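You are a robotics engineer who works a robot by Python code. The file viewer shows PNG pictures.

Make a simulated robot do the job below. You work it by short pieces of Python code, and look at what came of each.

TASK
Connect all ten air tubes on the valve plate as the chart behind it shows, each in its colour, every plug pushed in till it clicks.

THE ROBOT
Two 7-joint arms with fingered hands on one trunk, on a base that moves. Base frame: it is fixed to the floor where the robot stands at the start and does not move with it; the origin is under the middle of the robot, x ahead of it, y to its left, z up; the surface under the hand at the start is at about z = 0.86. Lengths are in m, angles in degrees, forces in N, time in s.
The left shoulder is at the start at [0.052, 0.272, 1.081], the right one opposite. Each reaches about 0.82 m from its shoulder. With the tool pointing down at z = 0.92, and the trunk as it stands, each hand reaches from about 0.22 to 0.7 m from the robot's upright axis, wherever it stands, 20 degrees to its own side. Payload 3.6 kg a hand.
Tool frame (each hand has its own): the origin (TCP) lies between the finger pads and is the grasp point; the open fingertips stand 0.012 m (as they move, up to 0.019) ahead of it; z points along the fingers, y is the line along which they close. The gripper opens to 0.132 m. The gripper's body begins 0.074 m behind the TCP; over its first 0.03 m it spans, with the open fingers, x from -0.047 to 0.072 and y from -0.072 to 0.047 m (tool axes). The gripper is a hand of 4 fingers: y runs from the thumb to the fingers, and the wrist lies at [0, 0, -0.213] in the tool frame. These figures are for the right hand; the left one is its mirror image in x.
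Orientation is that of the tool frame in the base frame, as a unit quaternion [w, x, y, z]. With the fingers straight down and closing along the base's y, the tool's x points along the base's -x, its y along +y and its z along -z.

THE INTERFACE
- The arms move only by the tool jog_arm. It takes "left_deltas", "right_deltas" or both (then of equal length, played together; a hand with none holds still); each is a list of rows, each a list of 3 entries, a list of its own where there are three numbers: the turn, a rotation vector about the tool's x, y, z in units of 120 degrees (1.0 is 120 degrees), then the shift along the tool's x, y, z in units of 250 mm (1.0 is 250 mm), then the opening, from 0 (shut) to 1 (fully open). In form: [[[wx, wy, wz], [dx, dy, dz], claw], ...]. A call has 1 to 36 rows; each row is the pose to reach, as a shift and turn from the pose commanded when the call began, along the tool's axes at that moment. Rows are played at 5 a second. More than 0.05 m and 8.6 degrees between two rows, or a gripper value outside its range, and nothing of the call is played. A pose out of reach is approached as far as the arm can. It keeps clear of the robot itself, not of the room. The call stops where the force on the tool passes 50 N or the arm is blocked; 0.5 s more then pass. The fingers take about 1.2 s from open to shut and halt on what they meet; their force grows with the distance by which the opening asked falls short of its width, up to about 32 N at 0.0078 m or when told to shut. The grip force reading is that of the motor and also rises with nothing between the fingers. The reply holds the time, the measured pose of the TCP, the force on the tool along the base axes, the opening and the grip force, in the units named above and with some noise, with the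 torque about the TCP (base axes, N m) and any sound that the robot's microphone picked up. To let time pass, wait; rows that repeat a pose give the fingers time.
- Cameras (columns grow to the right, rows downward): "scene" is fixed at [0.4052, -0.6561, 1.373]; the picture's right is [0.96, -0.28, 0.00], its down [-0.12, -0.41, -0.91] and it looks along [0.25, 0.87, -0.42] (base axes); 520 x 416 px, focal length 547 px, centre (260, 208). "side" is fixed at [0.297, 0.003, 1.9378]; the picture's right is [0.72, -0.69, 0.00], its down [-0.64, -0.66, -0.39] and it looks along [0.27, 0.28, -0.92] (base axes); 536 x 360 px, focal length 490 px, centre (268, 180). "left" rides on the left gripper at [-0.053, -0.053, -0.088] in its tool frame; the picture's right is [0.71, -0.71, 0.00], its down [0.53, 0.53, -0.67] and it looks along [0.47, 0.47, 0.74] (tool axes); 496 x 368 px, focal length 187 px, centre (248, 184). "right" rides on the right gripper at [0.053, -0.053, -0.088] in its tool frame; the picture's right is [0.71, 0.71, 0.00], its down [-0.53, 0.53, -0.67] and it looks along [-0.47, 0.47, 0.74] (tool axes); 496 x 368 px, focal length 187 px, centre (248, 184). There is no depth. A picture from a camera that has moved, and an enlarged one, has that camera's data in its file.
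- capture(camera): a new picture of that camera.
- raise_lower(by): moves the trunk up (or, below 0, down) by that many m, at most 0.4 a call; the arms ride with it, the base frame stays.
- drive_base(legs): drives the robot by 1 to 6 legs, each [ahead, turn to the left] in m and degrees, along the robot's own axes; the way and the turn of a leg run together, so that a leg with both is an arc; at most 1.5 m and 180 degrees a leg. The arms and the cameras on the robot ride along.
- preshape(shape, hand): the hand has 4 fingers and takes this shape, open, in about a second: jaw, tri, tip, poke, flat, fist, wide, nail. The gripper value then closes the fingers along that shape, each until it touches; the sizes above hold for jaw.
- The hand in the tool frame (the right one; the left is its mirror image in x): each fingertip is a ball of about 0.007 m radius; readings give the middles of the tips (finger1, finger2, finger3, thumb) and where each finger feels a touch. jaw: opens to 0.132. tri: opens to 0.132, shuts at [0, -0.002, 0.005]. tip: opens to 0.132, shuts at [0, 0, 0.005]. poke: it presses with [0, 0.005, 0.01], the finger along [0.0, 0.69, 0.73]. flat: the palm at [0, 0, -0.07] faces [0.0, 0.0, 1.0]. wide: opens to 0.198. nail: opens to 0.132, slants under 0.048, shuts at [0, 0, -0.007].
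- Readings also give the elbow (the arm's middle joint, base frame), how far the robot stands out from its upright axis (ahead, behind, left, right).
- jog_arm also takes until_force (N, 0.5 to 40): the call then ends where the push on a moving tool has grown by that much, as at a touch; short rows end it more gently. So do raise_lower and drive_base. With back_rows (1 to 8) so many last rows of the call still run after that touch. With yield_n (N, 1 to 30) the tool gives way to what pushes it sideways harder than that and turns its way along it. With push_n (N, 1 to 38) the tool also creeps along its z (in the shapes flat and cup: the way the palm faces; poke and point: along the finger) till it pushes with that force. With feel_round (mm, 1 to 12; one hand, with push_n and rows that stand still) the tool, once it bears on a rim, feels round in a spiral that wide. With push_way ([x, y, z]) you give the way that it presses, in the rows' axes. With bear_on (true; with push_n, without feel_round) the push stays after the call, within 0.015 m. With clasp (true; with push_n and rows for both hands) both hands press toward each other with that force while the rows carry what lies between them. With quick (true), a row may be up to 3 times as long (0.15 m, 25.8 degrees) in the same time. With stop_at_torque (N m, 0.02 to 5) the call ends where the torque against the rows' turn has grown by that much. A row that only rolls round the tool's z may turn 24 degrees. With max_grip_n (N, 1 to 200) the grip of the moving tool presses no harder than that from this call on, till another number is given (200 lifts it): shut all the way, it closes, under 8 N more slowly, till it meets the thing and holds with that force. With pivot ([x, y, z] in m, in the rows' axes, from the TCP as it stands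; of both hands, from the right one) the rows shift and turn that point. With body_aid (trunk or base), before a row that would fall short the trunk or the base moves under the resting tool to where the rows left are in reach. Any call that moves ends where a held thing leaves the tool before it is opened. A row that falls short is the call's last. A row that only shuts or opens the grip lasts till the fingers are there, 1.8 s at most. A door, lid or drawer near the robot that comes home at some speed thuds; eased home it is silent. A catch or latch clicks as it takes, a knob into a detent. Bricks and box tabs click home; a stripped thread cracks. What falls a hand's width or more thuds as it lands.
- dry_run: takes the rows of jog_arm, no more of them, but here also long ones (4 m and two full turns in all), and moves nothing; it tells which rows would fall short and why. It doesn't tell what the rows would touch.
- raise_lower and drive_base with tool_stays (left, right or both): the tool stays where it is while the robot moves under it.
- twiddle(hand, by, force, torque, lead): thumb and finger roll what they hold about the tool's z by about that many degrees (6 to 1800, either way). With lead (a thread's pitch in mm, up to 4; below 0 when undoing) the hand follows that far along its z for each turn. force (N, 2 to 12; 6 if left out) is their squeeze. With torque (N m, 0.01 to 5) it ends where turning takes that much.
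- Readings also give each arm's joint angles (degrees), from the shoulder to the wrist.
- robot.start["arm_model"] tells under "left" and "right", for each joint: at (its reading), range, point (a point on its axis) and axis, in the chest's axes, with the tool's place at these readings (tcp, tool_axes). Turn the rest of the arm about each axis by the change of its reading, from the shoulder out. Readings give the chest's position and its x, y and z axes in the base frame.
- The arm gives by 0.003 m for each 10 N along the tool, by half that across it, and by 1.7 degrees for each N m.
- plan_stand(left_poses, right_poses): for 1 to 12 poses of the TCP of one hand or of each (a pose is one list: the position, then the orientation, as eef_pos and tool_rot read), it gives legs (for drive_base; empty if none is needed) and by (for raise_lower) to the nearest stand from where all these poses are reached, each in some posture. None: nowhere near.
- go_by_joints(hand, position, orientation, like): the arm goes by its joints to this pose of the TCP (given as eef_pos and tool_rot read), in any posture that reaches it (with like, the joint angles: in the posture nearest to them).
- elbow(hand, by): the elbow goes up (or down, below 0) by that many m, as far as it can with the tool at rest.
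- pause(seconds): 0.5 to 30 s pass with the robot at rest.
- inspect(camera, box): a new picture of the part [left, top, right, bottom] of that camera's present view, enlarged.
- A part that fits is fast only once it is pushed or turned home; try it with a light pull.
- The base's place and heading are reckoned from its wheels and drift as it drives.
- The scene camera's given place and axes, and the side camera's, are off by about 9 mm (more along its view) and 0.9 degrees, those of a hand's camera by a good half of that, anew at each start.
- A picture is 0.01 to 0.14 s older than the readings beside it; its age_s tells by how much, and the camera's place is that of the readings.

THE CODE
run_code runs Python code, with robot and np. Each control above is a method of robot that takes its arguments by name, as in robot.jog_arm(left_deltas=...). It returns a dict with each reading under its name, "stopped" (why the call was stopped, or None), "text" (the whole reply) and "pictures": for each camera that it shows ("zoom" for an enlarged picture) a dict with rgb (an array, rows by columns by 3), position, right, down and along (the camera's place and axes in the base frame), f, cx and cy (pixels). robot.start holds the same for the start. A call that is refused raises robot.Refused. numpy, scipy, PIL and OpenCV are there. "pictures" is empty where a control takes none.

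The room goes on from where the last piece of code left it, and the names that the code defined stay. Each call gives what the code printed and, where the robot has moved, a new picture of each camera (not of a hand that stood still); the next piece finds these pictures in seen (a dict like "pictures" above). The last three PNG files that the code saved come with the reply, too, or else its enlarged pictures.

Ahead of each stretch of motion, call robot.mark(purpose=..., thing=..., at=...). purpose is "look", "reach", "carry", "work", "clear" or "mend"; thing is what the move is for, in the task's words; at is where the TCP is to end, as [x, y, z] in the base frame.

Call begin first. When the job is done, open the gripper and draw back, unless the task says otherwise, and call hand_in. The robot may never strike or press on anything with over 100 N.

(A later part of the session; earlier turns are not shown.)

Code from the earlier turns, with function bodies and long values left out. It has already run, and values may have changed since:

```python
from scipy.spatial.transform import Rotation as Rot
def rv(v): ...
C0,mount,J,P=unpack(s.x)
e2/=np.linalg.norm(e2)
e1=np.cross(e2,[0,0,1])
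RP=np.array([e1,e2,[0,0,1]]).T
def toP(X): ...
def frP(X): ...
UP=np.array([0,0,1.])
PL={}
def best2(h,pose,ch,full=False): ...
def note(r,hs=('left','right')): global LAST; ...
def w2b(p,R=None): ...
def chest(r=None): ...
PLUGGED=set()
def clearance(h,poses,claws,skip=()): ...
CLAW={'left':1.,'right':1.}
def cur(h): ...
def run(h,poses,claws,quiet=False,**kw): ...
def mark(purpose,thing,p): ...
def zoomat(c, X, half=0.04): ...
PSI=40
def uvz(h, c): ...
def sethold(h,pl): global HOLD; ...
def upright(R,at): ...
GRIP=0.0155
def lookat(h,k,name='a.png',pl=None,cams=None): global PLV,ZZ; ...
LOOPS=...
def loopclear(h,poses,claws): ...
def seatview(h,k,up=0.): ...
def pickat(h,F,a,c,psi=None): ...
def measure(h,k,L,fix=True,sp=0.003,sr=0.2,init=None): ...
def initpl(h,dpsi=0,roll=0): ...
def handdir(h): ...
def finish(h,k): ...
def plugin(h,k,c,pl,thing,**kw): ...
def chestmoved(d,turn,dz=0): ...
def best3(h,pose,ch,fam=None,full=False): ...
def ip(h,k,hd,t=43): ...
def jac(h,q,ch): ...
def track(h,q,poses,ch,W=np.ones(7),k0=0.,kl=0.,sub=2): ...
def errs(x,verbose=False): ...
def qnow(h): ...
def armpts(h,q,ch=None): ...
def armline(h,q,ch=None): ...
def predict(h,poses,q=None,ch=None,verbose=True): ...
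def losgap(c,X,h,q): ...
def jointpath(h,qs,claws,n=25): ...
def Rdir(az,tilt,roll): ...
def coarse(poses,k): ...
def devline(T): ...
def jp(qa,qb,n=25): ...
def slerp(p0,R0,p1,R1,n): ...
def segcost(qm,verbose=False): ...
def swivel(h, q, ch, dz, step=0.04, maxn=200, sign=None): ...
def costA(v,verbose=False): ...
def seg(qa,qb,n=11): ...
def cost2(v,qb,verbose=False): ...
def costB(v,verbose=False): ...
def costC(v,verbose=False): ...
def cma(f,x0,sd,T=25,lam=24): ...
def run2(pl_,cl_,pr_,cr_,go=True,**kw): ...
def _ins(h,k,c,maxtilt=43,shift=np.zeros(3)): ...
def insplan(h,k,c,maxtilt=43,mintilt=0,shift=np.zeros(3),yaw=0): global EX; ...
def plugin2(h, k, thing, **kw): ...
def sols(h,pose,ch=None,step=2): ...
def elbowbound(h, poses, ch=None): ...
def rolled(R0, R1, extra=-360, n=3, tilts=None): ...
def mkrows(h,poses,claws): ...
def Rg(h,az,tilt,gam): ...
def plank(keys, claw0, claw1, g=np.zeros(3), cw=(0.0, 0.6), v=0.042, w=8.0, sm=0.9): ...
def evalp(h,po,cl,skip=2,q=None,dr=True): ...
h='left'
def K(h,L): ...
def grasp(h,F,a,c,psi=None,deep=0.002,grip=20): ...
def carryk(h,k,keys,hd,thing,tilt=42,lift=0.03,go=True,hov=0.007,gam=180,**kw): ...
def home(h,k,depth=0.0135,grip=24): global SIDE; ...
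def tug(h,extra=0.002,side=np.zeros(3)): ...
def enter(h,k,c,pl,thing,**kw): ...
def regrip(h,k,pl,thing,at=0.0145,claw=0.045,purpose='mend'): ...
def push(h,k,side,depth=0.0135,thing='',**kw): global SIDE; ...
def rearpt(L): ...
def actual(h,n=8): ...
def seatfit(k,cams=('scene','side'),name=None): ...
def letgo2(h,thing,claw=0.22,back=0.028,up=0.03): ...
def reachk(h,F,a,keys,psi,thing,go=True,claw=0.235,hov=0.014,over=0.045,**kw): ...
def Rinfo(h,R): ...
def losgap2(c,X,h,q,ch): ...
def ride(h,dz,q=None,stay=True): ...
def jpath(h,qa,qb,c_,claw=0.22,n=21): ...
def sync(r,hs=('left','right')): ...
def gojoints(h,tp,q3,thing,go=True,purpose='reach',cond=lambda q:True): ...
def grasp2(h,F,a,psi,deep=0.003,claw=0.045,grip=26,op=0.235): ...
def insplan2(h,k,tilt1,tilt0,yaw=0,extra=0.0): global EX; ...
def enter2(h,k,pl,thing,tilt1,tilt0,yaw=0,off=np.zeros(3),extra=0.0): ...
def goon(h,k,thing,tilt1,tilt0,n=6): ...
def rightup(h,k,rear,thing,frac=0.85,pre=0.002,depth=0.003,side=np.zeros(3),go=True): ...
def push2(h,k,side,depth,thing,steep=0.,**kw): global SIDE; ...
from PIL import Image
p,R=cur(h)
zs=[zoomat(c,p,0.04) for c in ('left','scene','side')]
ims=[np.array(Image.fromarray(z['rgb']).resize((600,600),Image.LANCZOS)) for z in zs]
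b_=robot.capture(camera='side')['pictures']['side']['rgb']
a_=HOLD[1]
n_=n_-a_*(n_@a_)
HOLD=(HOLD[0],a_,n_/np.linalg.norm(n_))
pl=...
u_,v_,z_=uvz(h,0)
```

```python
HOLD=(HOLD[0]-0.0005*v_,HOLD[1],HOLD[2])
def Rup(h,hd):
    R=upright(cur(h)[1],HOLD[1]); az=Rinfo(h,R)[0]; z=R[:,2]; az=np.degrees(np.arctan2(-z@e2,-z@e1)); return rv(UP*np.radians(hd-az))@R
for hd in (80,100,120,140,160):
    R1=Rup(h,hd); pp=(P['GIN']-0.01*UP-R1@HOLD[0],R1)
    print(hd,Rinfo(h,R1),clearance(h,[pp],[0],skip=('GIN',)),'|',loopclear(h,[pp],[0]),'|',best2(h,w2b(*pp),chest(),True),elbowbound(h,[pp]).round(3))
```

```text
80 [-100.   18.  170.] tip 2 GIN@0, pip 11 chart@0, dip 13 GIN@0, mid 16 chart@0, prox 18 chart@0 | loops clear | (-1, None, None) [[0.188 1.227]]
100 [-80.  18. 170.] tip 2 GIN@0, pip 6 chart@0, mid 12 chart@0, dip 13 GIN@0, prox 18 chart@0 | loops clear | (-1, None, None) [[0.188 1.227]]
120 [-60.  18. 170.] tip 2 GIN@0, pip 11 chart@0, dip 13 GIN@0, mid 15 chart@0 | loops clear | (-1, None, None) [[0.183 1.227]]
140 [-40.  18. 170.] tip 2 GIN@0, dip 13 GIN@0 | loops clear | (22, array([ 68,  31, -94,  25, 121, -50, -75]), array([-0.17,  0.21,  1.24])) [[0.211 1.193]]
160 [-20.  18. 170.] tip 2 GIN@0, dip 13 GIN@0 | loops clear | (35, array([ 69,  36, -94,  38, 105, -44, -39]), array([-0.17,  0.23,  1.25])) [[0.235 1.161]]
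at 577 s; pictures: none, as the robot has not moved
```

```python
X=frP((0.04,0.03,0.98))
zs=[zoomat(c,X,0.10) for c in ('scene','side')]
ims=[(255*(np.array(Image.fromarray(z['rgb']).resize((900,int(900*z['rgb'].shape[0]/z['rgb'].shape[1])),Image.LANCZOS))/255.)**0.7).astype(np.uint8) for z in zs]
for im,nm in zip(ims,'ab'): Image.fromarray(im).save(nm+'.png')
print(toP(LOOPS['1A']).round(3)); print(toP(LOOPS['1B']).round(3))
```

```text
[[ 2.000e-03  4.000e-03  9.330e-01]
 [ 1.000e-03  2.000e-03  9.470e-01]
 [ 2.000e-03  1.000e-03  9.590e-01]
 [ 8.000e-03  1.000e-03  9.690e-01]
 [ 1.300e-02  1.000e-03  9.800e-01]
 [ 1.800e-02  0.000e+00  9.900e-01]
 [ 2.500e-02 -1.000e-03  9.990e-01]
 [ 3.200e-02 -2.000e-03  1.008e+00]
 [ 4.000e-02 -3.000e-03  1.016e+00]
 [ 4.600e-02 -4.000e-03  1.024e+00]
 [ 5.600e-02 -6.000e-03  1.031e+00]
 [ 6.500e-02 -7.000e-03  1.036e+00]
 [ 7.500e-02 -8.000e-03  1.042e+00]
 [ 8.600e-02 -9.000e-03  1.048e+00]
 [ 9.700e-02 -1.000e-02  1.050e+00]
 [ 1.090e-01 -1.100e-02  1.053e+00]
 [ 1.200e-01 -1.200e-02  1.055e+00]
 [ 1.330e-01 -1.400e-02  1.055e+00]
 [ 1.460e-01 -1.400e-02  1.050e+00]
 [ 1.540e-01 -2.100e-02  1.046e+00]
 [ 1.620e-01 -1.900e-02  1.035e+00]
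 [ 1.700e-01 -1.700e-02  1.021e+00]
 [ 1.770e-01 -1.400e-02  1.008e+00]
 [ 1.750e-01 -1.500e-02  9.960e-01]
 [ 1.710e-01 -1.700e-02  9.850e-01]
 [ 1.700e-01 -1.600e-02  9.730e-01]
 [ 1.680e-01 -1.500e-02  9.600e-01]
 [ 1.650e-01 -1.300e-02  9.470e-01]
 [ 1.670e-01 -1.000e-02  9.350e-01]
 [ 1.700e-01 -7.000e-03  9.220e-01]]
[[ 4.900e-02  3.000e-03  9.240e-01]
 [ 5.000e-02  2.000e-03  9.370e-01]
 [ 5.100e-02  1.000e-03  9.500e-01]
 [ 5.400e-02  0.000e+00  9.620e-01]
 [ 5.900e-02  0.000e+00  9.720e-01]
 [ 6.400e-02 -1.000e-03  9.830e-01]
 [ 6.900e-02 -2.000e-03  9.940e-01]
 [ 7.200e-02 -4.000e-03  1.005e+00]
 [ 7.900e-02 -6.000e-03  1.014e+00]
 [ 8.800e-02 -7.000e-03  1.021e+00]
 [ 9.500e-02 -9.000e-03  1.028e+00]
 [ 1.010e-01 -1.300e-02  1.037e+00]
 [ 1.080e-01 -1.700e-02  1.045e+00]
 [ 1.170e-01 -2.200e-02  1.051e+00]
 [ 1.220e-01 -3.200e-02  1.057e+00]
 [ 1.150e-01 -5.800e-02  1.069e+00]
 [ 1.170e-01 -6.500e-02  1.072e+00]
 [ 1.250e-01 -6.500e-02  1.064e+00]
 [ 1.340e-01 -6.600e-02  1.056e+00]
 [ 1.410e-01 -6.600e-02  1.046e+00]
 [ 1.490e-01 -6.400e-02  1.034e+00]
 [ 1.560e-01 -6.300e-02  1.022e+00]
 [ 1.630e-01 -6.100e-02  1.009e+00]
 [ 1.680e-01 -5.900e-02  9.960e-01]
 [ 1.720e-01 -5.600e-02  9.840e-01]
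 [ 1.770e-01 -5.400e-02  9.710e-01]
 [ 1.820e-01 -5.100e-02  9.580e-01]
 [ 1.790e-01 -5.500e-02  9.480e-01]
 [ 1.710e-01 -6.300e-02  9.400e-01]
 [ 1.650e-01 -7.000e-02  9.320e-01]]
at 577 s; pictures: a.png, b.png
```

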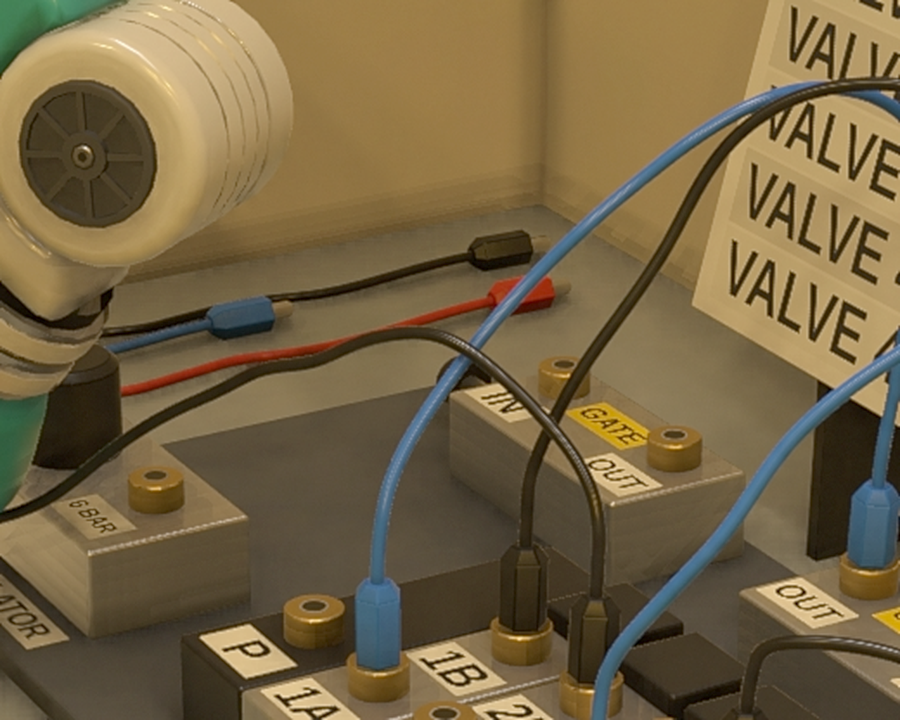

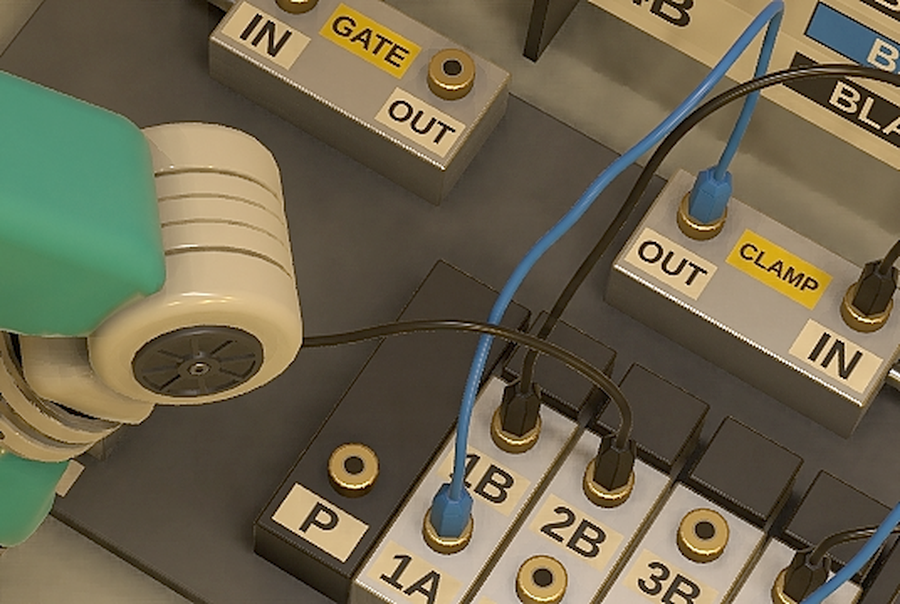

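```python
def slerpR(R0,R1,f): return rv(f*Rot.from_matrix(R1@R0.T).as_rotvec())@R0
p,R=cur(h); t0=p+R@HOLD[0]; R1=Rup(h,147); k='GIN'
keys=[(t0,R),(t0+0.025*UP,R),(frP((-0.09,0.18,0.95)),slerpR(R,R1,0.3)),(frP((0.0,0.155,0.985)),slerpR(R,R1,0.65)),(frP((0.11,0.155,0.965)),slerpR(R,R1,0.97)),(P[k]+0.030*UP,R1),(P[k]+0.007*UP,R1)]
po,cl=plank(keys,CLAW[h],CLAW[h],g=HOLD[0]); Q,ok=evalp(h,po,cl); print(np.degrees(Q[::3]).round().astype(int))
```

```text
14 rows, step [0.037 6.176] tip 19 GIN@11 | loops clear
   model: end q [63, 36, -72, 37, 92, -54, -56] elbow [-0.17  0.24  1.24] maxY 0.324 minZ 1.237 margin 25 minq2 36 err 0.1 other arm 0.51 forearm-loop 0.081 1A
   elbow bound Y 0.327@6 | every row is in reach
[[  66   40 -101   75   90  -90  -38]
 [  70   52  -93   88   89  -85  -30]
 [  69   56  -83   87   87  -77  -29]
 [  66   54  -77   75   85  -64  -33]
 [  64   39  -72   42   91  -55  -53]]
at 577 s; pictures: scene, side
```

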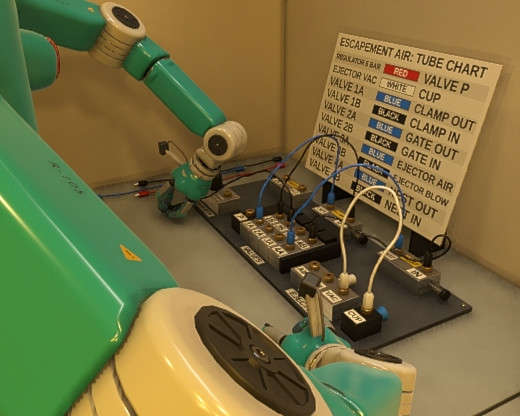

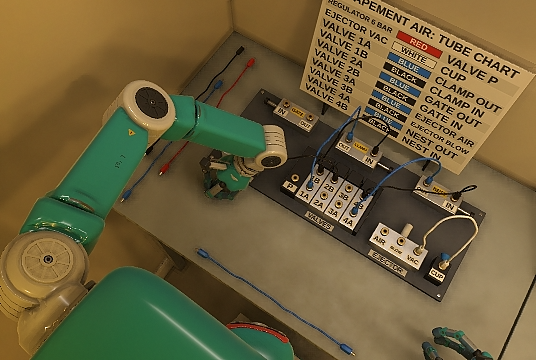

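```python
mark('carry','black tube 2B - GATE IN',po[-1][0]); r=run(h,po,cl); print('   tips',r[h+'_fingertips']); lookat(h,k)
```

```text
t 580.7 stop None | F [ 0.5  0.2 -0.6] w 0.0202 grip 16.6 | q [64.0, 37.1, -75.5, 38.2, 94.8, -52.4, -55.1] elbow [-0.18  0.25  1.25]
   > left_touch: [[-0.0048, -0.0009, 0.0035], [0.0005, 0.0075, 0.0013], [0.0073, 0.001, 0.0027], [0.0001, -0.0069, 0.0033]]
   > left joints allow a turn about the tool's z of: [110.0, -230.0]
   cmd-aim mm [-0.3  0.2  0.2] read-cmd [-2.3  1.6  0.2]
   tips [[-0.0089, -0.0001, 0.0028], [0.0001, 0.0095, 0.0024], [0.0123, -0.0001, 0.0021], [0.0003, -0.0103, 0.0019]]
at 581 s; pictures: scene, left, side, a.png
```

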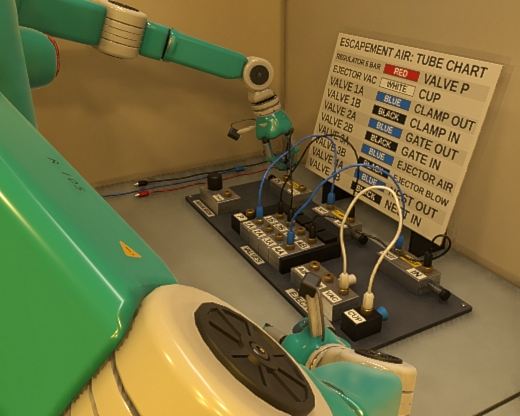

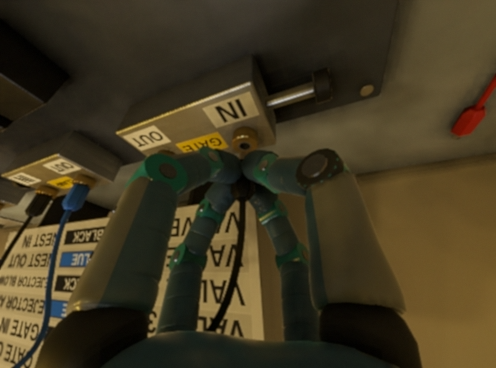

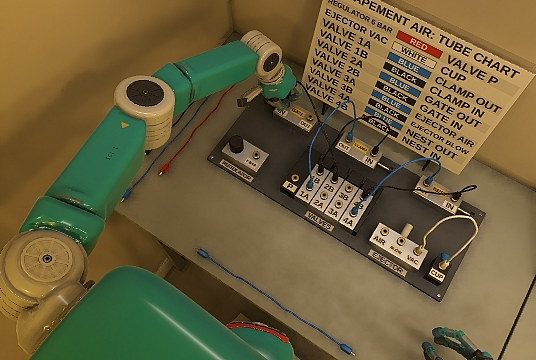

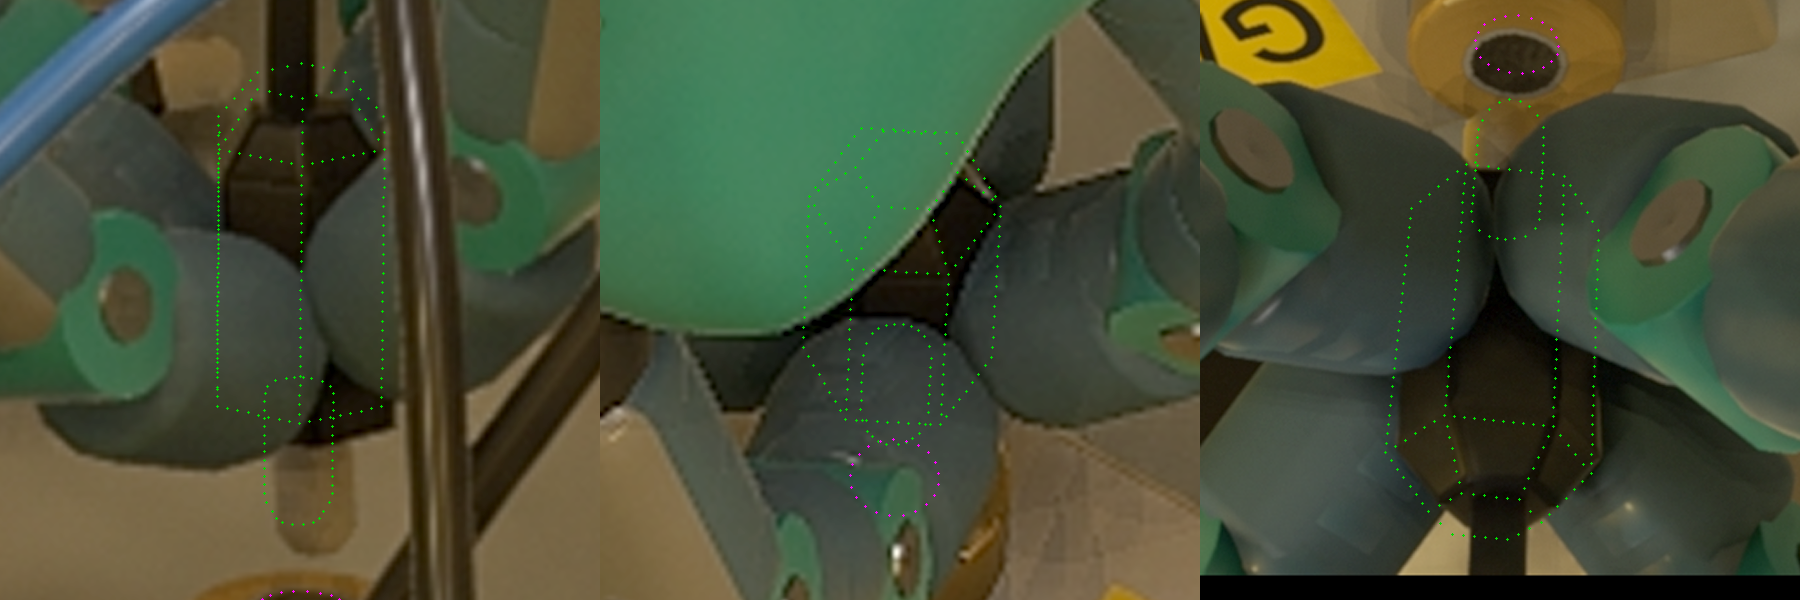

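```python
pl=measure(h,k,[('pinsil',(317,554)),('pinsil',(277,490)),('pinsil',(354,490)),('rearc',(293,110)),('sil',(228,190)),('sil',(395,425)),('sil',(1001,205)),('pinsil',(1465,145)),('sil',(1398,420)),('sil',(1602,440)),('rearc',(1498,505)),('sil',(1490,170))])
```

```text
ports ['GIN'] shift [-0.7  0.4 -1.1] [0.6 1.1 0.1] res px 0.2
res [-0.5  0.5  0.2  0.5 -0.4 -0.5 -0.1  0.6  0.1 -0.   0.2  0.1  0.4 -0.2] tip sd mm [0.3 0.3 0.2]
tip - port mm [ 0.8 -1.4  4.6] axis [ 0.017 -0.071 -0.997]
at 581 s; pictures: a.png
```

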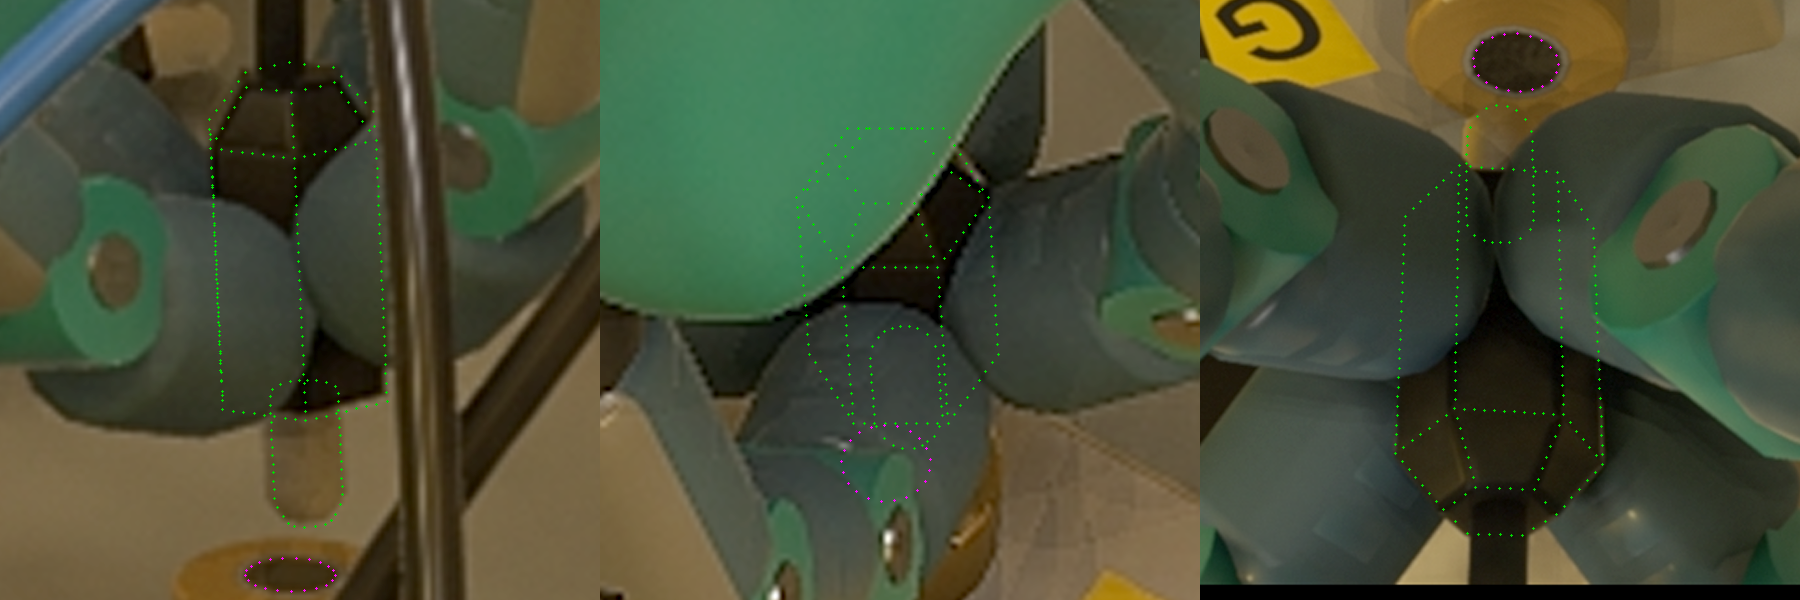

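```python
r=enter(h,k,0,pl,'black tube plug into GATE IN'); seatview(h,k,0.005)
```

```text
lever 0.0234 hand tilt 15.2 left to the hole 0.0
10 seated: tip 5 GIN@10, dip 16 GIN@10 | every row is in reach
t 583.0 stop None | F [-2.5 -0.6  5.3] w 0.0194 grip 23.6 | q [65.3, 33.3, -77.1, 33.1, 92.7, -53.7, -54.9] elbow [-0.17  0.22  1.24]
   > left_touch: [[-0.0043, -0.0021, 0.004], [0.001, 0.007, 0.0008], [0.0084, 0.001, 0.0023], [-0.0003, -0.0075, 0.0026]]
   > left joints allow a turn about the tool's z of: [110.0, -230.0]
   cmd-aim mm [-0.1 -0.   0. ] read-cmd [ 0.3 -0.8  3.2]
at 583 s; pictures: scene, left, side, a.png
```

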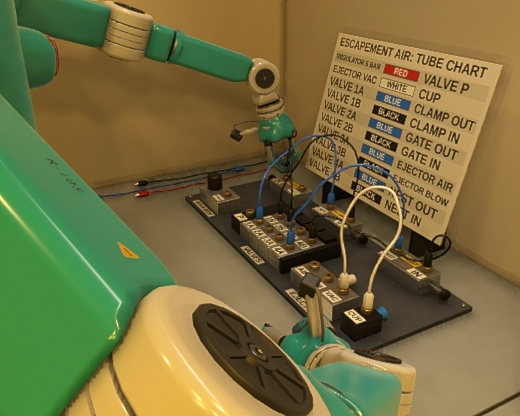

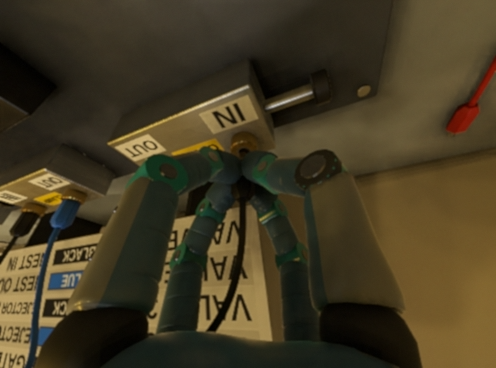

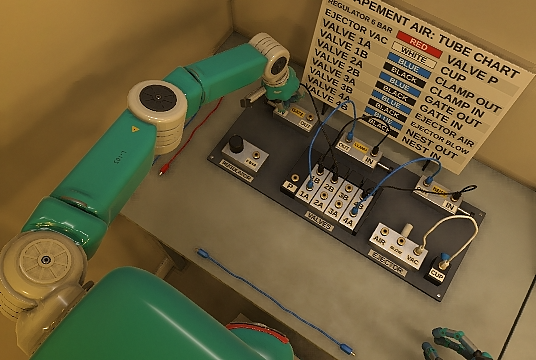

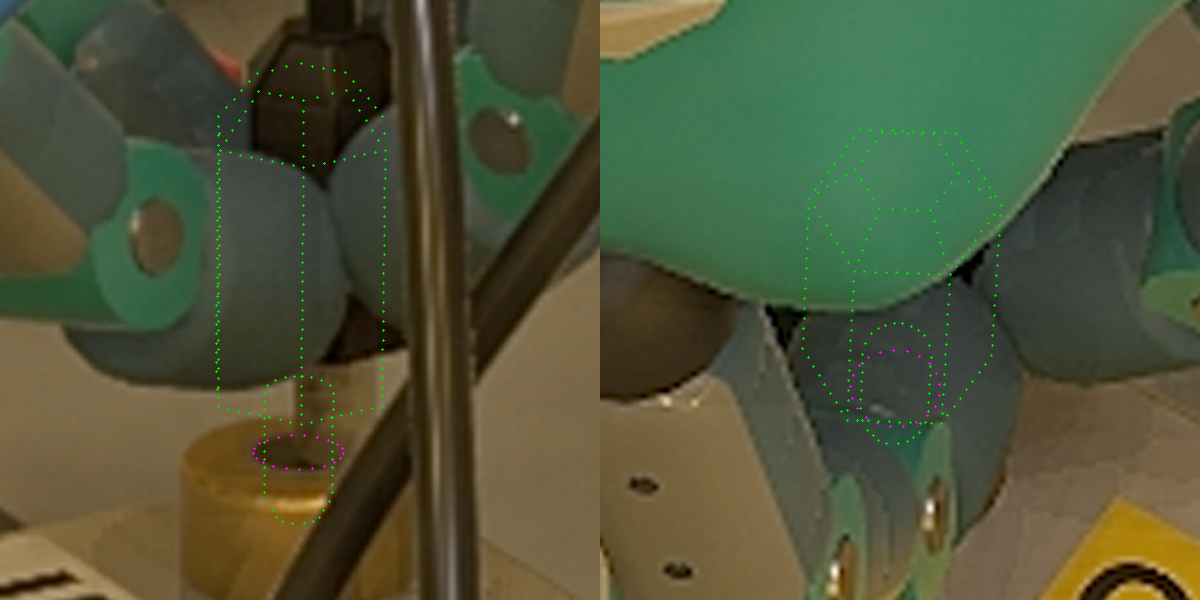

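```python
pa,Ra=actual(h); print('actual-cmd',((pa-cur(h)[0])@RP*1000).round(1), np.degrees(Rot.from_matrix(Ra@cur(h)[1].T).as_rotvec()@RP).round(1))
plx=(pa+Ra@HOLD[0]-0.01*Ra@HOLD[1],Ra@HOLD[1],Ra@HOLD[2]); lookat(h,k,pl=plx)
```

```text
actual-cmd [ 1.5 -0.6  2.1] [-0.3 -0.1 -0. ]
at 583 s; pictures: a.png
```

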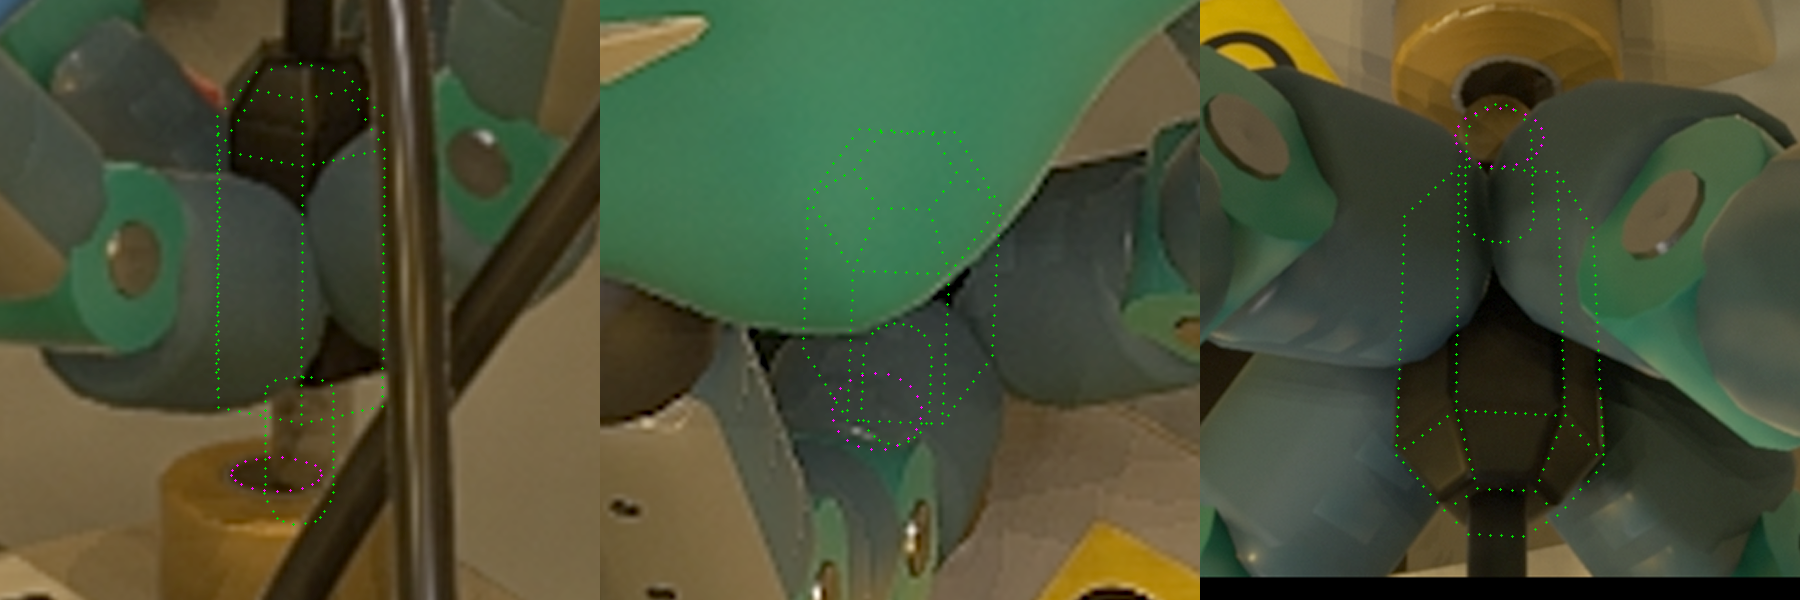

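```python
pl=measure(h,k,[('pinsil',(272,415)),('pinsil',(351,400)),('rearc',(310,62)),('sil',(228,130)),('sil',(340,377)),('pinsil',(1466,130)),('pinsil',(1502,94)),('sil',(1396,420)),('sil',(1600,440)),('rearc',(1497,505)),('sil',(1487,160))],init=plx)
```

```text
no ports
res [-0.1  0.8 -0.2  1.4 -0.1 -3.3  0.   0.7  0.1  0.1  0.2  0.8  0.4] tip sd mm [0.4 0.3 0.4]
tip - port mm [ 2.  -0.9 -3.9] axis [ 0.002 -0.004 -1.   ]
at 583 s; pictures: a.png
```

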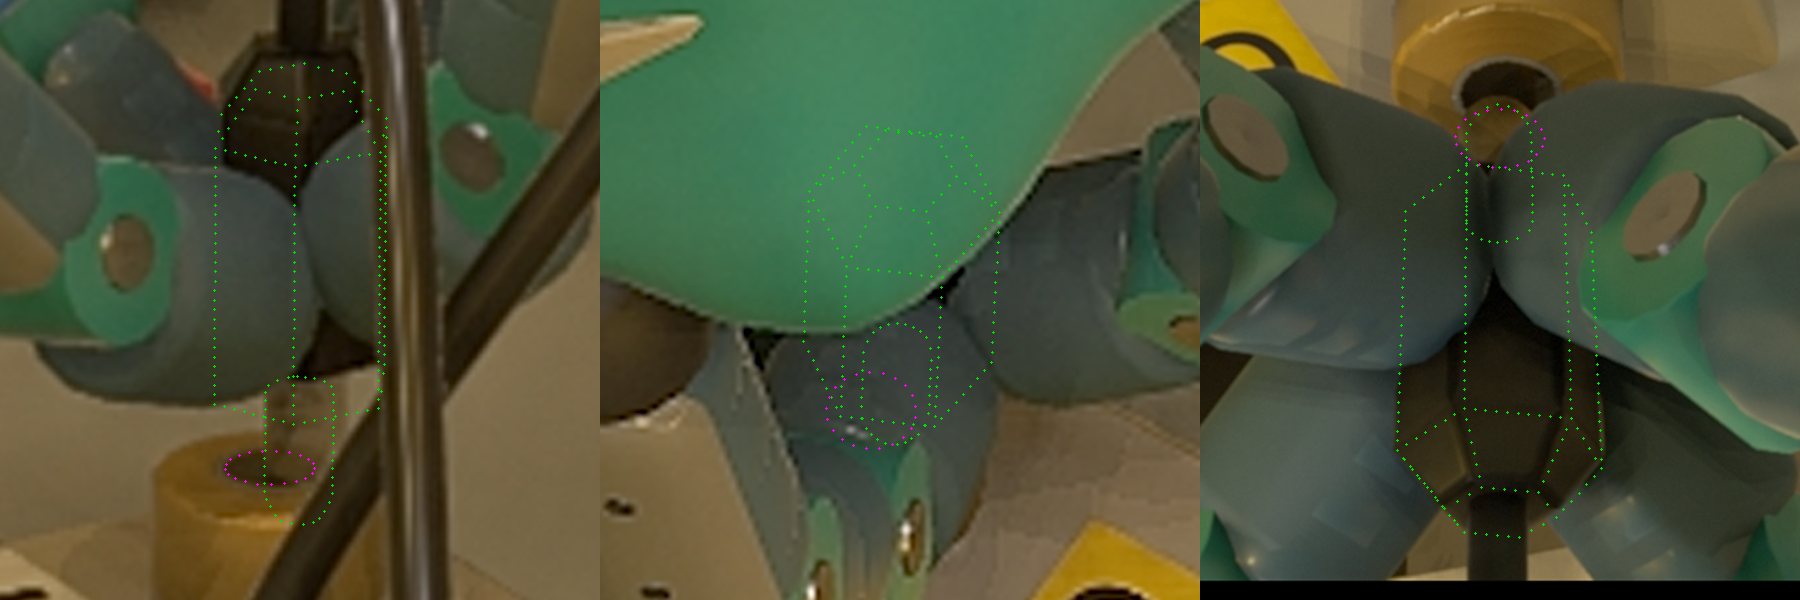

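```python
p,R=cur(h); s=-0.0025*e1+0.0014*e2
po=[(p+0.002*UP+0.25*s,R),(p+0.003*UP+0.75*s,R),(p+0.002*UP+s,R),(p+0.0008*UP+s,R),(p+s,R)]
mark('mend','black tube plug into GATE IN',po[-1][0]); r=run(h,po,[CLAW[h]]*len(po)); seatview(h,k,0.005)
```

```text
t 584.5 stop None | F [-0.7 -0.2  3.4] w 0.0188 grip 24.1 | q [64.8, 34.5, -77.3, 35.5, 92.0, -53.3, -53.5] elbow [-0.17  0.23  1.24]
   > left_touch: [[-0.0046, -0.0011, 0.0038], [0.0006, 0.0056, 0.0019], [0.009, 0.0013, 0.0011], [0.0012, -0.006, 0.0028]]
   > left joints allow a turn about the tool's z of: [120.0, -220.0]
   cmd-aim mm [ 0.  -0.1 -0. ] read-cmd [-0.9 -0.3  1.6]
at 584 s; pictures: scene, left, side, a.png
```

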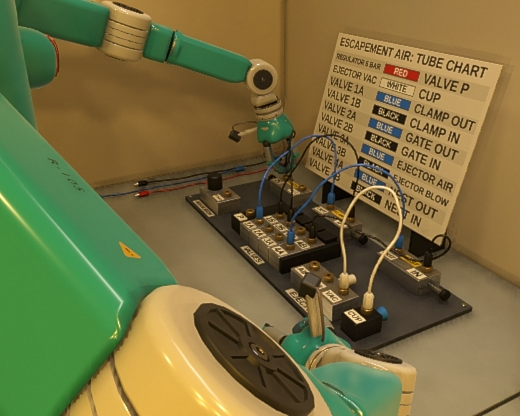

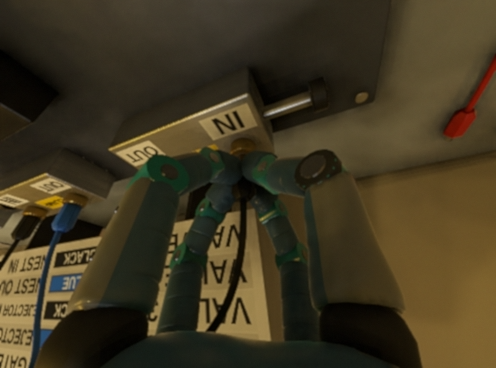

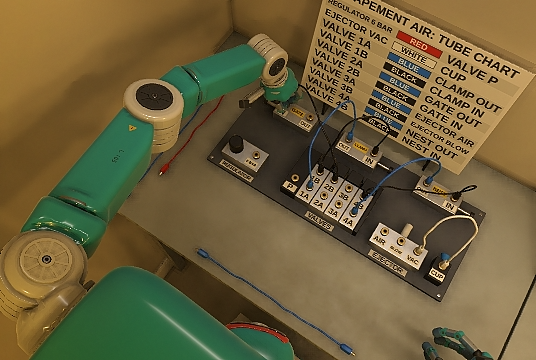

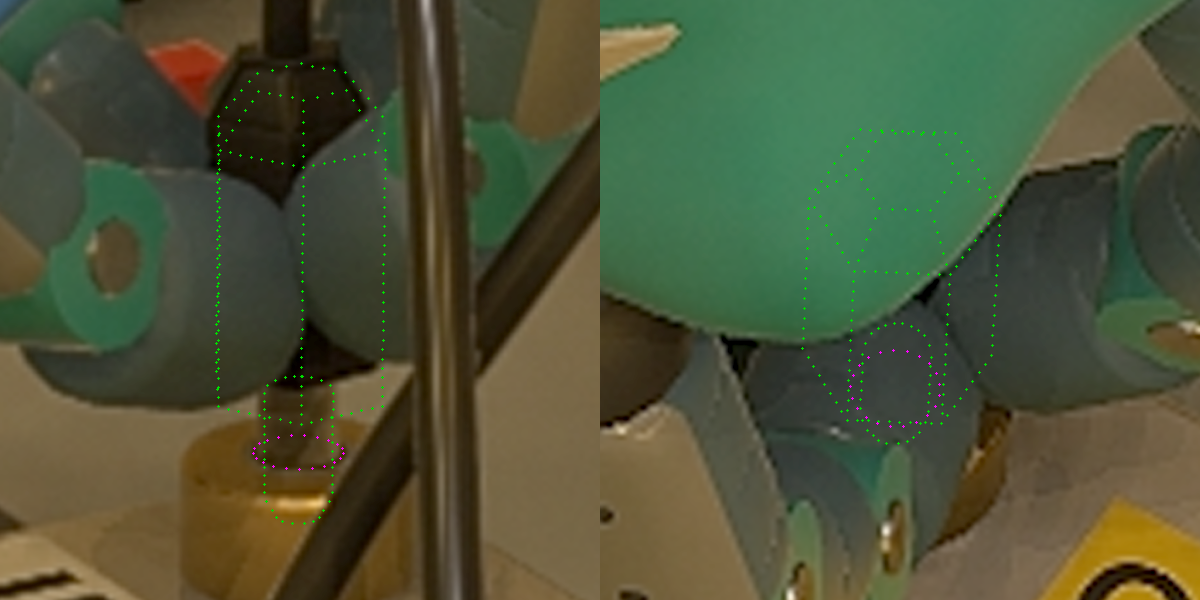

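```python
CLAW[h]=0; r=push(h,k,0.0003*e1,0.0145,'black tube plug into GATE IN',max_grip_n=200); seatview(h,k)
```

```text
t 586.8 stop None | F [-3.6 -1.5 15.4] w 0.019 grip 32.0 | q [64.2, 32.2, -76.4, 31.2, 92.5, -52.8, -56.4] elbow [-0.17  0.22  1.23]
   > left_touch: [[-0.0042, -0.0013, 0.0041], [0.0006, 0.0062, 0.0011], [0.0095, -0.0003, 0.0019], [0.0019, -0.0058, 0.0014]]
   > left joints allow a turn about the tool's z of: [110.0, -230.0]
   > heard: snap
   cmd-aim mm [ 0.2  0.1 -0.6] read-cmd [-0.3  0.3  7.5]
   tips [[-0.008, 0.0002, 0.0008], [0.0003, 0.0089, 0.0009], [0.0119, 0.0003, 0.0032], [0.0, -0.009, 0.0022]]
at 587 s; pictures: scene, left, side, a.png
```

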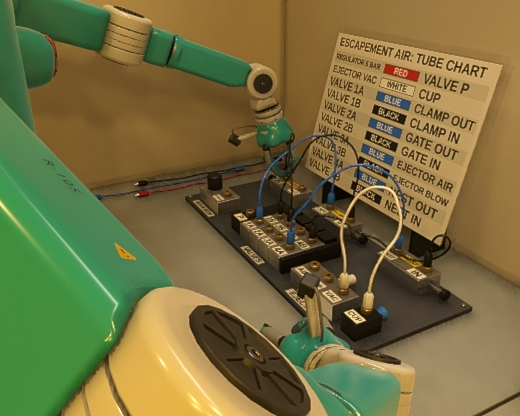

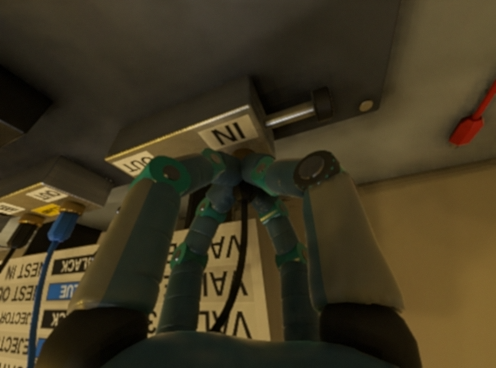

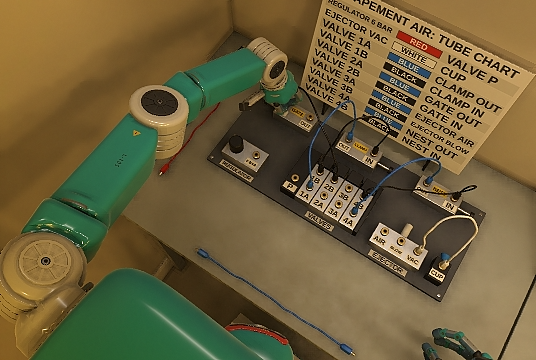

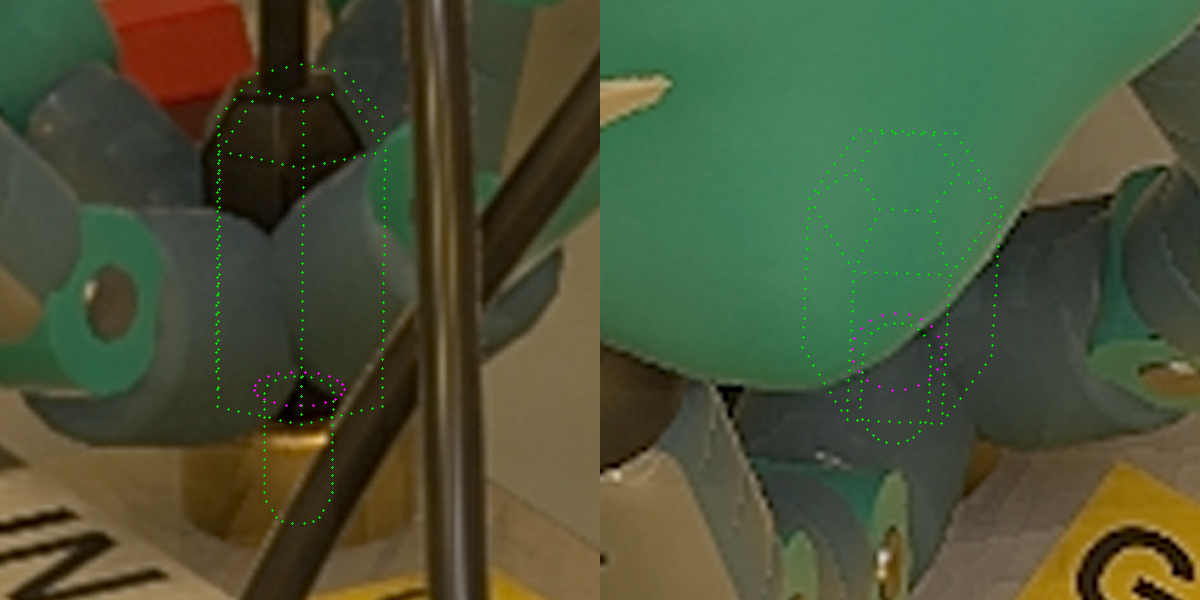

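```python
PLUGGED.add('GIN')
print({k_:(toP(v[0]).round(3),round(float(np.degrees(np.arctan2(v[1]@e2,v[1]@e1))),1)) for k_,v in PL.items()}); print(e1,e2)
```

```text
{'L1f': (array([0.26 , 0.367, 0.866]), -2.1), 'L2f': (array([0.141, 0.353, 0.866]), 1.1), 'L3f': (array([0.243, 0.322, 0.866]), 0.7), 'L4f': (array([0.151, 0.298, 0.866]), -0.6), 'L5f': (array([0.251, 0.263, 0.866]), 1.0), 'L1n': (array([-0.128,  0.385,  0.866]), 176.7), 'L3n': (array([-0.146,  0.321,  0.866]), -179.2), 'L5n': (array([-0.136,  0.263,  0.866]), 176.7), 'L2n': (array([-0.248,  0.352,  0.866]), -176.9), 'L4n': (array([-0.237,  0.296,  0.866]), -177.8), 'F1l': (array([-0.252,  0.133,  0.866]), 90.1), 'F2l': (array([-0.2  ,  0.197,  0.866]), 85.8), 'F3l': (array([-0.185,  0.048,  0.866]), 90.3), 'F4l': (array([-0.159,  0.137,  0.866]), 93.8), 'F5l': (array([-0.1  ,  0.014,  0.866]), 89.4), 'F1r': (array([-0.252, -0.256,  0.866]), -90.8), 'F2r': (array([-0.228, -0.191,  0.866]), -94.4), 'F3r': (array([-0.186, -0.34 ,  0.866]), -90.8), 'F4r': (array([-0.129, -0.251,  0.866]), -86.8), 'F5r': (array([-0.101, -0.374,  0.866]), -91.2)}
[ 0.97717394  0.21244082 -0.        ] [-0.21244082  0.97717394  0.        ]
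at 587 s; pictures: none, as the robot has not moved
```

```python
print(PSI,GRIP,toP(armpts(h,qnow(h))[0]).round(3))
F,a=PL['L1f']
for dz in (-0.12,-0.16,-0.2,-0.24,-0.28):
  for yw in (0,5,10):
    out=[]
    for psi in (45,50):
        pp=pickat(h,F,rv(UP*np.radians(yw))@a,0,psi); ch=chestmoved(0,0,dz); S=armpts(h,qnow(h),ch)[0]
        out.append((round(np.linalg.norm(pp[0]-0.213*pp[1][:,2]-S),3),best3(h,pp,ch,full=True),clearance(h,[pp],[0.235])))
    print(dz,yw,out)
S,E0,W0,_=armpts(h,qnow(h)); print(np.linalg.norm(E0-S)+np.linalg.norm(W0-E0))
```

```text
40 0.0155 [-0.455  0.146  1.342]
-0.12 0 [(np.float64(0.63), -1, 'wrist -3 wall@0, tip -0 table@0, dip 1 table@0, mid 7 table@0, pip 13 table@0, palm 17 wall@0, prox 19 wall@0, body 19 wall@0'), (np.float64(0.64), -1, 'wrist -2 wall@0, tip -0 table@0, dip 3 table@0, mid 9 table@0, pip 15 wall@0, palm 17 wall@0, prox 19 wall@0, body 19 wall@0')]
-0.12 5 [(np.float64(0.625), -1, 'tip -0 table@0, dip 1 table@0, mid 7 table@0, wrist 11 wall@0, pip 13 table@0'), (np.float64(0.636), -1, 'tip -0 table@0, dip 3 table@0, mid 9 table@0, wrist 10 wall@0, pip 16 table@0')]
-0.12 10 [(np.float64(0.622), -1, 'tip -0 table@0, dip 1 table@0, mid 7 table@0, pip 13 table@0'), (np.float64(0.633), -1, 'tip -0 table@0, dip 3 table@0, mid 9 table@0, pip 16 table@0')]
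-0.16 0 [(np.float64(0.619), -1, 'wrist -3 wall@0, tip -0 table@0, dip 1 table@0, mid 7 table@0, pip 13 table@0, palm 17 wall@0, prox 19 wall@0, body 19 wall@0'), (np.float64(0.63), -1, 'wrist -2 wall@0, tip -0 table@0, dip 3 table@0, mid 9 table@0, pip 15 wall@0, palm 17 wall@0, prox 19 wall@0, body 19 wall@0')]
-0.16 5 [(np.float64(0.615), -1, 'tip -0 table@0, dip 1 table@0, mid 7 table@0, wrist 11 wall@0, pip 13 table@0'), (np.float64(0.626), -1, 'tip -0 table@0, dip 3 table@0, mid 9 table@0, wrist 10 wall@0, pip 16 table@0')]
-0.16 10 [(np.float64(0.611), -1, 'tip -0 table@0, dip 1 table@0, mid 7 table@0, pip 13 table@0'), (np.float64(0.623), -1, 'tip -0 table@0, dip 3 table@0, mid 9 table@0, pip 16 table@0')]
-0.2 0 [(np.float64(0.611), -1, 'wrist -3 wall@0, tip -0 table@0, dip 1 table@0, mid 7 table@0, pip 13 table@0, palm 17 wall@0, prox 19 wall@0, body 19 wall@0'), (np.float64(0.623), -1, 'wrist -2 wall@0, tip -0 table@0, dip 3 table@0, mid 9 table@0, pip 15 wall@0, palm 17 wall@0, prox 19 wall@0, body 19 wall@0')]
-0.2 5 [(np.float64(0.606), -1, 'tip -0 table@0, dip 1 table@0, mid 7 table@0, wrist 11 wall@0, pip 13 table@0'), (np.float64(0.618), -1, 'tip -0 table@0, dip 3 table@0, mid 9 table@0, wrist 10 wall@0, pip 16 table@0')]
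-0.2 10 [(np.float64(0.603), (13, [72, 28, 88, 15, -44, -41, 106], [-0.17, 0.24, 1.08]), 'tip -0 table@0, dip 1 table@0, mid 7 table@0, pip 13 table@0'), (np.float64(0.615), -1, 'tip -0 table@0, dip 3 table@0, mid 9 table@0, pip 16 table@0')]
-0.24 0 [(np.float64(0.605), -1, 'wrist -3 wall@0, tip -0 table@0, dip 1 table@0, mid 7 table@0, pip 13 table@0, palm 17 wall@0, prox 19 wall@0, body 19 wall@0'), (np.float64(0.618), -1, 'wrist -2 wall@0, tip -0 table@0, dip 3 table@0, mid 9 table@0, pip 15 wall@0, palm 17 wall@0, prox 19 wall@0, body 19 wall@0')]
-0.24 5 [(np.float64(0.6), (20, [75, 27, 88, 22, -39, -50, 96], [-0.16, 0.23, 1.06]), 'tip -0 table@0, dip 1 table@0, mid 7 table@0, wrist 11 wall@0, pip 13 table@0'), (np.float64(0.613), -1, 'tip -0 table@0, dip 3 table@0, mid 9 table@0, wrist 10 wall@0, pip 16 table@0')]
-0.24 10 [(np.float64(0.597), (25, [75, 23, 88, 28, -42, -49, 101], [-0.16, 0.21, 1.05]), 'tip -0 table@0, dip 1 table@0, mid 7 table@0, pip 13 table@0'), (np.float64(0.61), -1, 'tip -0 table@0, dip 3 table@0, mid 9 table@0, pip 16 table@0')]
-0.28 0 [(np.float64(0.602), (17, [78, 31, 88, 19, -39, -54, 92], [-0.16, 0.25, 1.04]), 'wrist -3 wall@0, tip -0 table@0, dip 1 table@0, mid 7 table@0, pip 13 table@0, palm 17 wall@0, prox 19 wall@0, body 19 wall@0'), (np.float64(0.615), -1, 'wrist -2 wall@0, tip -0 table@0, dip 3 table@0, mid 9 table@0, pip 15 wall@0, palm 17 wall@0, prox 19 wall@0, body 19 wall@0')]
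-0.28 5 [(np.float64(0.597), (25, [79, 26, 88, 28, -41, -55, 95], [-0.16, 0.22, 1.03]), 'tip -0 table@0, dip 1 table@0, mid 7 table@0, wrist 11 wall@0, pip 13 table@0'), (np.float64(0.611), -1, 'tip -0 table@0, dip 3 table@0, mid 9 table@0, wrist 10 wall@0, pip 16 table@0')]
-0.28 10 [(np.float64(0.593), (30, [79, 23, 88, 32, -44, -54, 100], [-0.15, 0.2, 1.03]), 'tip -0 table@0, dip 1 table@0, mid 7 table@0, pip 13 table@0'), (np.float64(0.608), -1, 'tip -0 table@0, dip 3 table@0, mid 9 table@0, pip 16 table@0')]
0.6028687243058115
at 587 s; pictures: none, as the robot has not moved
```

```python
p,R=cur(h); print(toP(p).round(3),Rinfo(h,R),LAST['left_wrist_force'])
F,a=PL['L1f']; a8=rv(UP*np.radians(8))@a; pp=pickat(h,F,a8,0,44); ch=chestmoved(0,0,-0.23); sols(h,pp,ch,3)
hd_=handdir(h); p1=p+0.007*UP
po0=[(p+0.004*UP,R),(p1,R),(p1,R)]; cl0=[0,0.03,0.2]
po1,cl1=plank([(p1,R),(p1+0.03*UP+0.010*hd_,R)]+K(h,[(0.125,0.205,1.01,-25,20,160)]),0.22,0.22,v=0.03)
po=po0+po1; cl=cl0+cl1; Q,ok=evalp(h,po,cl,5)
Q2=predict(h,[po[-1]]*3,Q[-1],ch)
poB,clB=plank([po[-1]]+K(h,[(0.165,0.27,1.02,-12,30,95),(0.215,0.335,0.965,2,42,22)])+[(pp[0]+0.04*UP,pp[1]),(pp[0]+0.014*UP,pp[1])],0.22,0.235)
print(len(poB),clearance(h,poB,clB),loopclear(h,poB,clB)); Q3=predict(h,poB,Q2[-1],ch); print(np.degrees(Q3[::3]).round().astype(int),elbowbound(h,poB,ch)[:,0].max())
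```

```text
[0.152 0.163 0.912] [-23.  15. 180.] [-3.2, -2.2, 15.4]
     [83, 47, -128, 27, 155, -24, 121] [-0.17  0.28  1.11] 8
     [78, 50, -104, 28, 125, -28, 130] [-0.18  0.29  1.1 ] 25
     [72, 50, -80, 28, 101, -33, 135] [-0.18  0.29  1.08] 25
     [67, 48, -56, 28, 80, -38, 135] [-0.19  0.29  1.06] 25
     [63, 44, -32, 27, 60, -44, 132] [-0.19  0.29  1.05] 25
     [61, 39, -8, 27, 40, -48, 126] [-0.18  0.27  1.03] 25
     [62, 34, 16, 27, 21, -51, 120] [-0.18  0.26  1.03] 25
     [64, 29, 40, 27, 1, -52, 112] [-0.17  0.24  1.03] 25
     [68, 25, 64, 28, -19, -51, 104] [-0.17  0.23  1.04] 25
     [74, 24, 88, 28, -38, -48, 97] [-0.16  0.21  1.05] 25
     [79, 25, 112, 28, -59, -44, 91] [-0.16  0.21  1.07] 25
     [84, 28, 136, 27, -81, -38, 88] [-0.15  0.22  1.09] 10
9 rows, step [0.025 5.441] clear | loops clear
   model: end q [63, 55, -71, 65, 86, -55, -25] elbow [-0.21  0.33  1.28] maxY 0.327 minZ 1.230 margin 23 minq2 29 err 0.3 other arm 0.56 forearm-loop 0.165 1A
   elbow bound Y 0.327@8 | every row is in reach
   model: end q [81, 63, -62, 69, 92, -81, -24] elbow [-0.21  0.33  1.15] maxY 0.338 minZ 1.154 margin 34 minq2 63 err 5.1 other arm 0.56 forearm-loop 0.251 1A
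27 tip 14 table@26, dip 15 table@26, pip 18 wall@26, wrist 20 wall@26 loops clear
   model: end q [67, 49, -52, 30, 76, -41, 136] elbow [-0.18  0.3   1.07] maxY 0.356 minZ 1.066 margin 28 minq2 49 err 0.0 other arm 0.56 forearm-loop 0.256 1A
[[ 80  63 -61  68  92 -81 -21]
 [ 79  64 -59  67  91 -78  -2]
 [ 77  65 -58  65  89 -75  19]
 [ 77  65 -57  63  87 -72  40]
 [ 74  65 -56  62  85 -68  61]
 [ 71  65 -54  61  82 -62  82]
 [ 69  64 -54  59  78 -57 104]
 [ 68  61 -54  54  74 -53 126]
 [ 68  53 -53  37  74 -45 138]] 0.3564146836587814
at 587 s; pictures: scene, side
```

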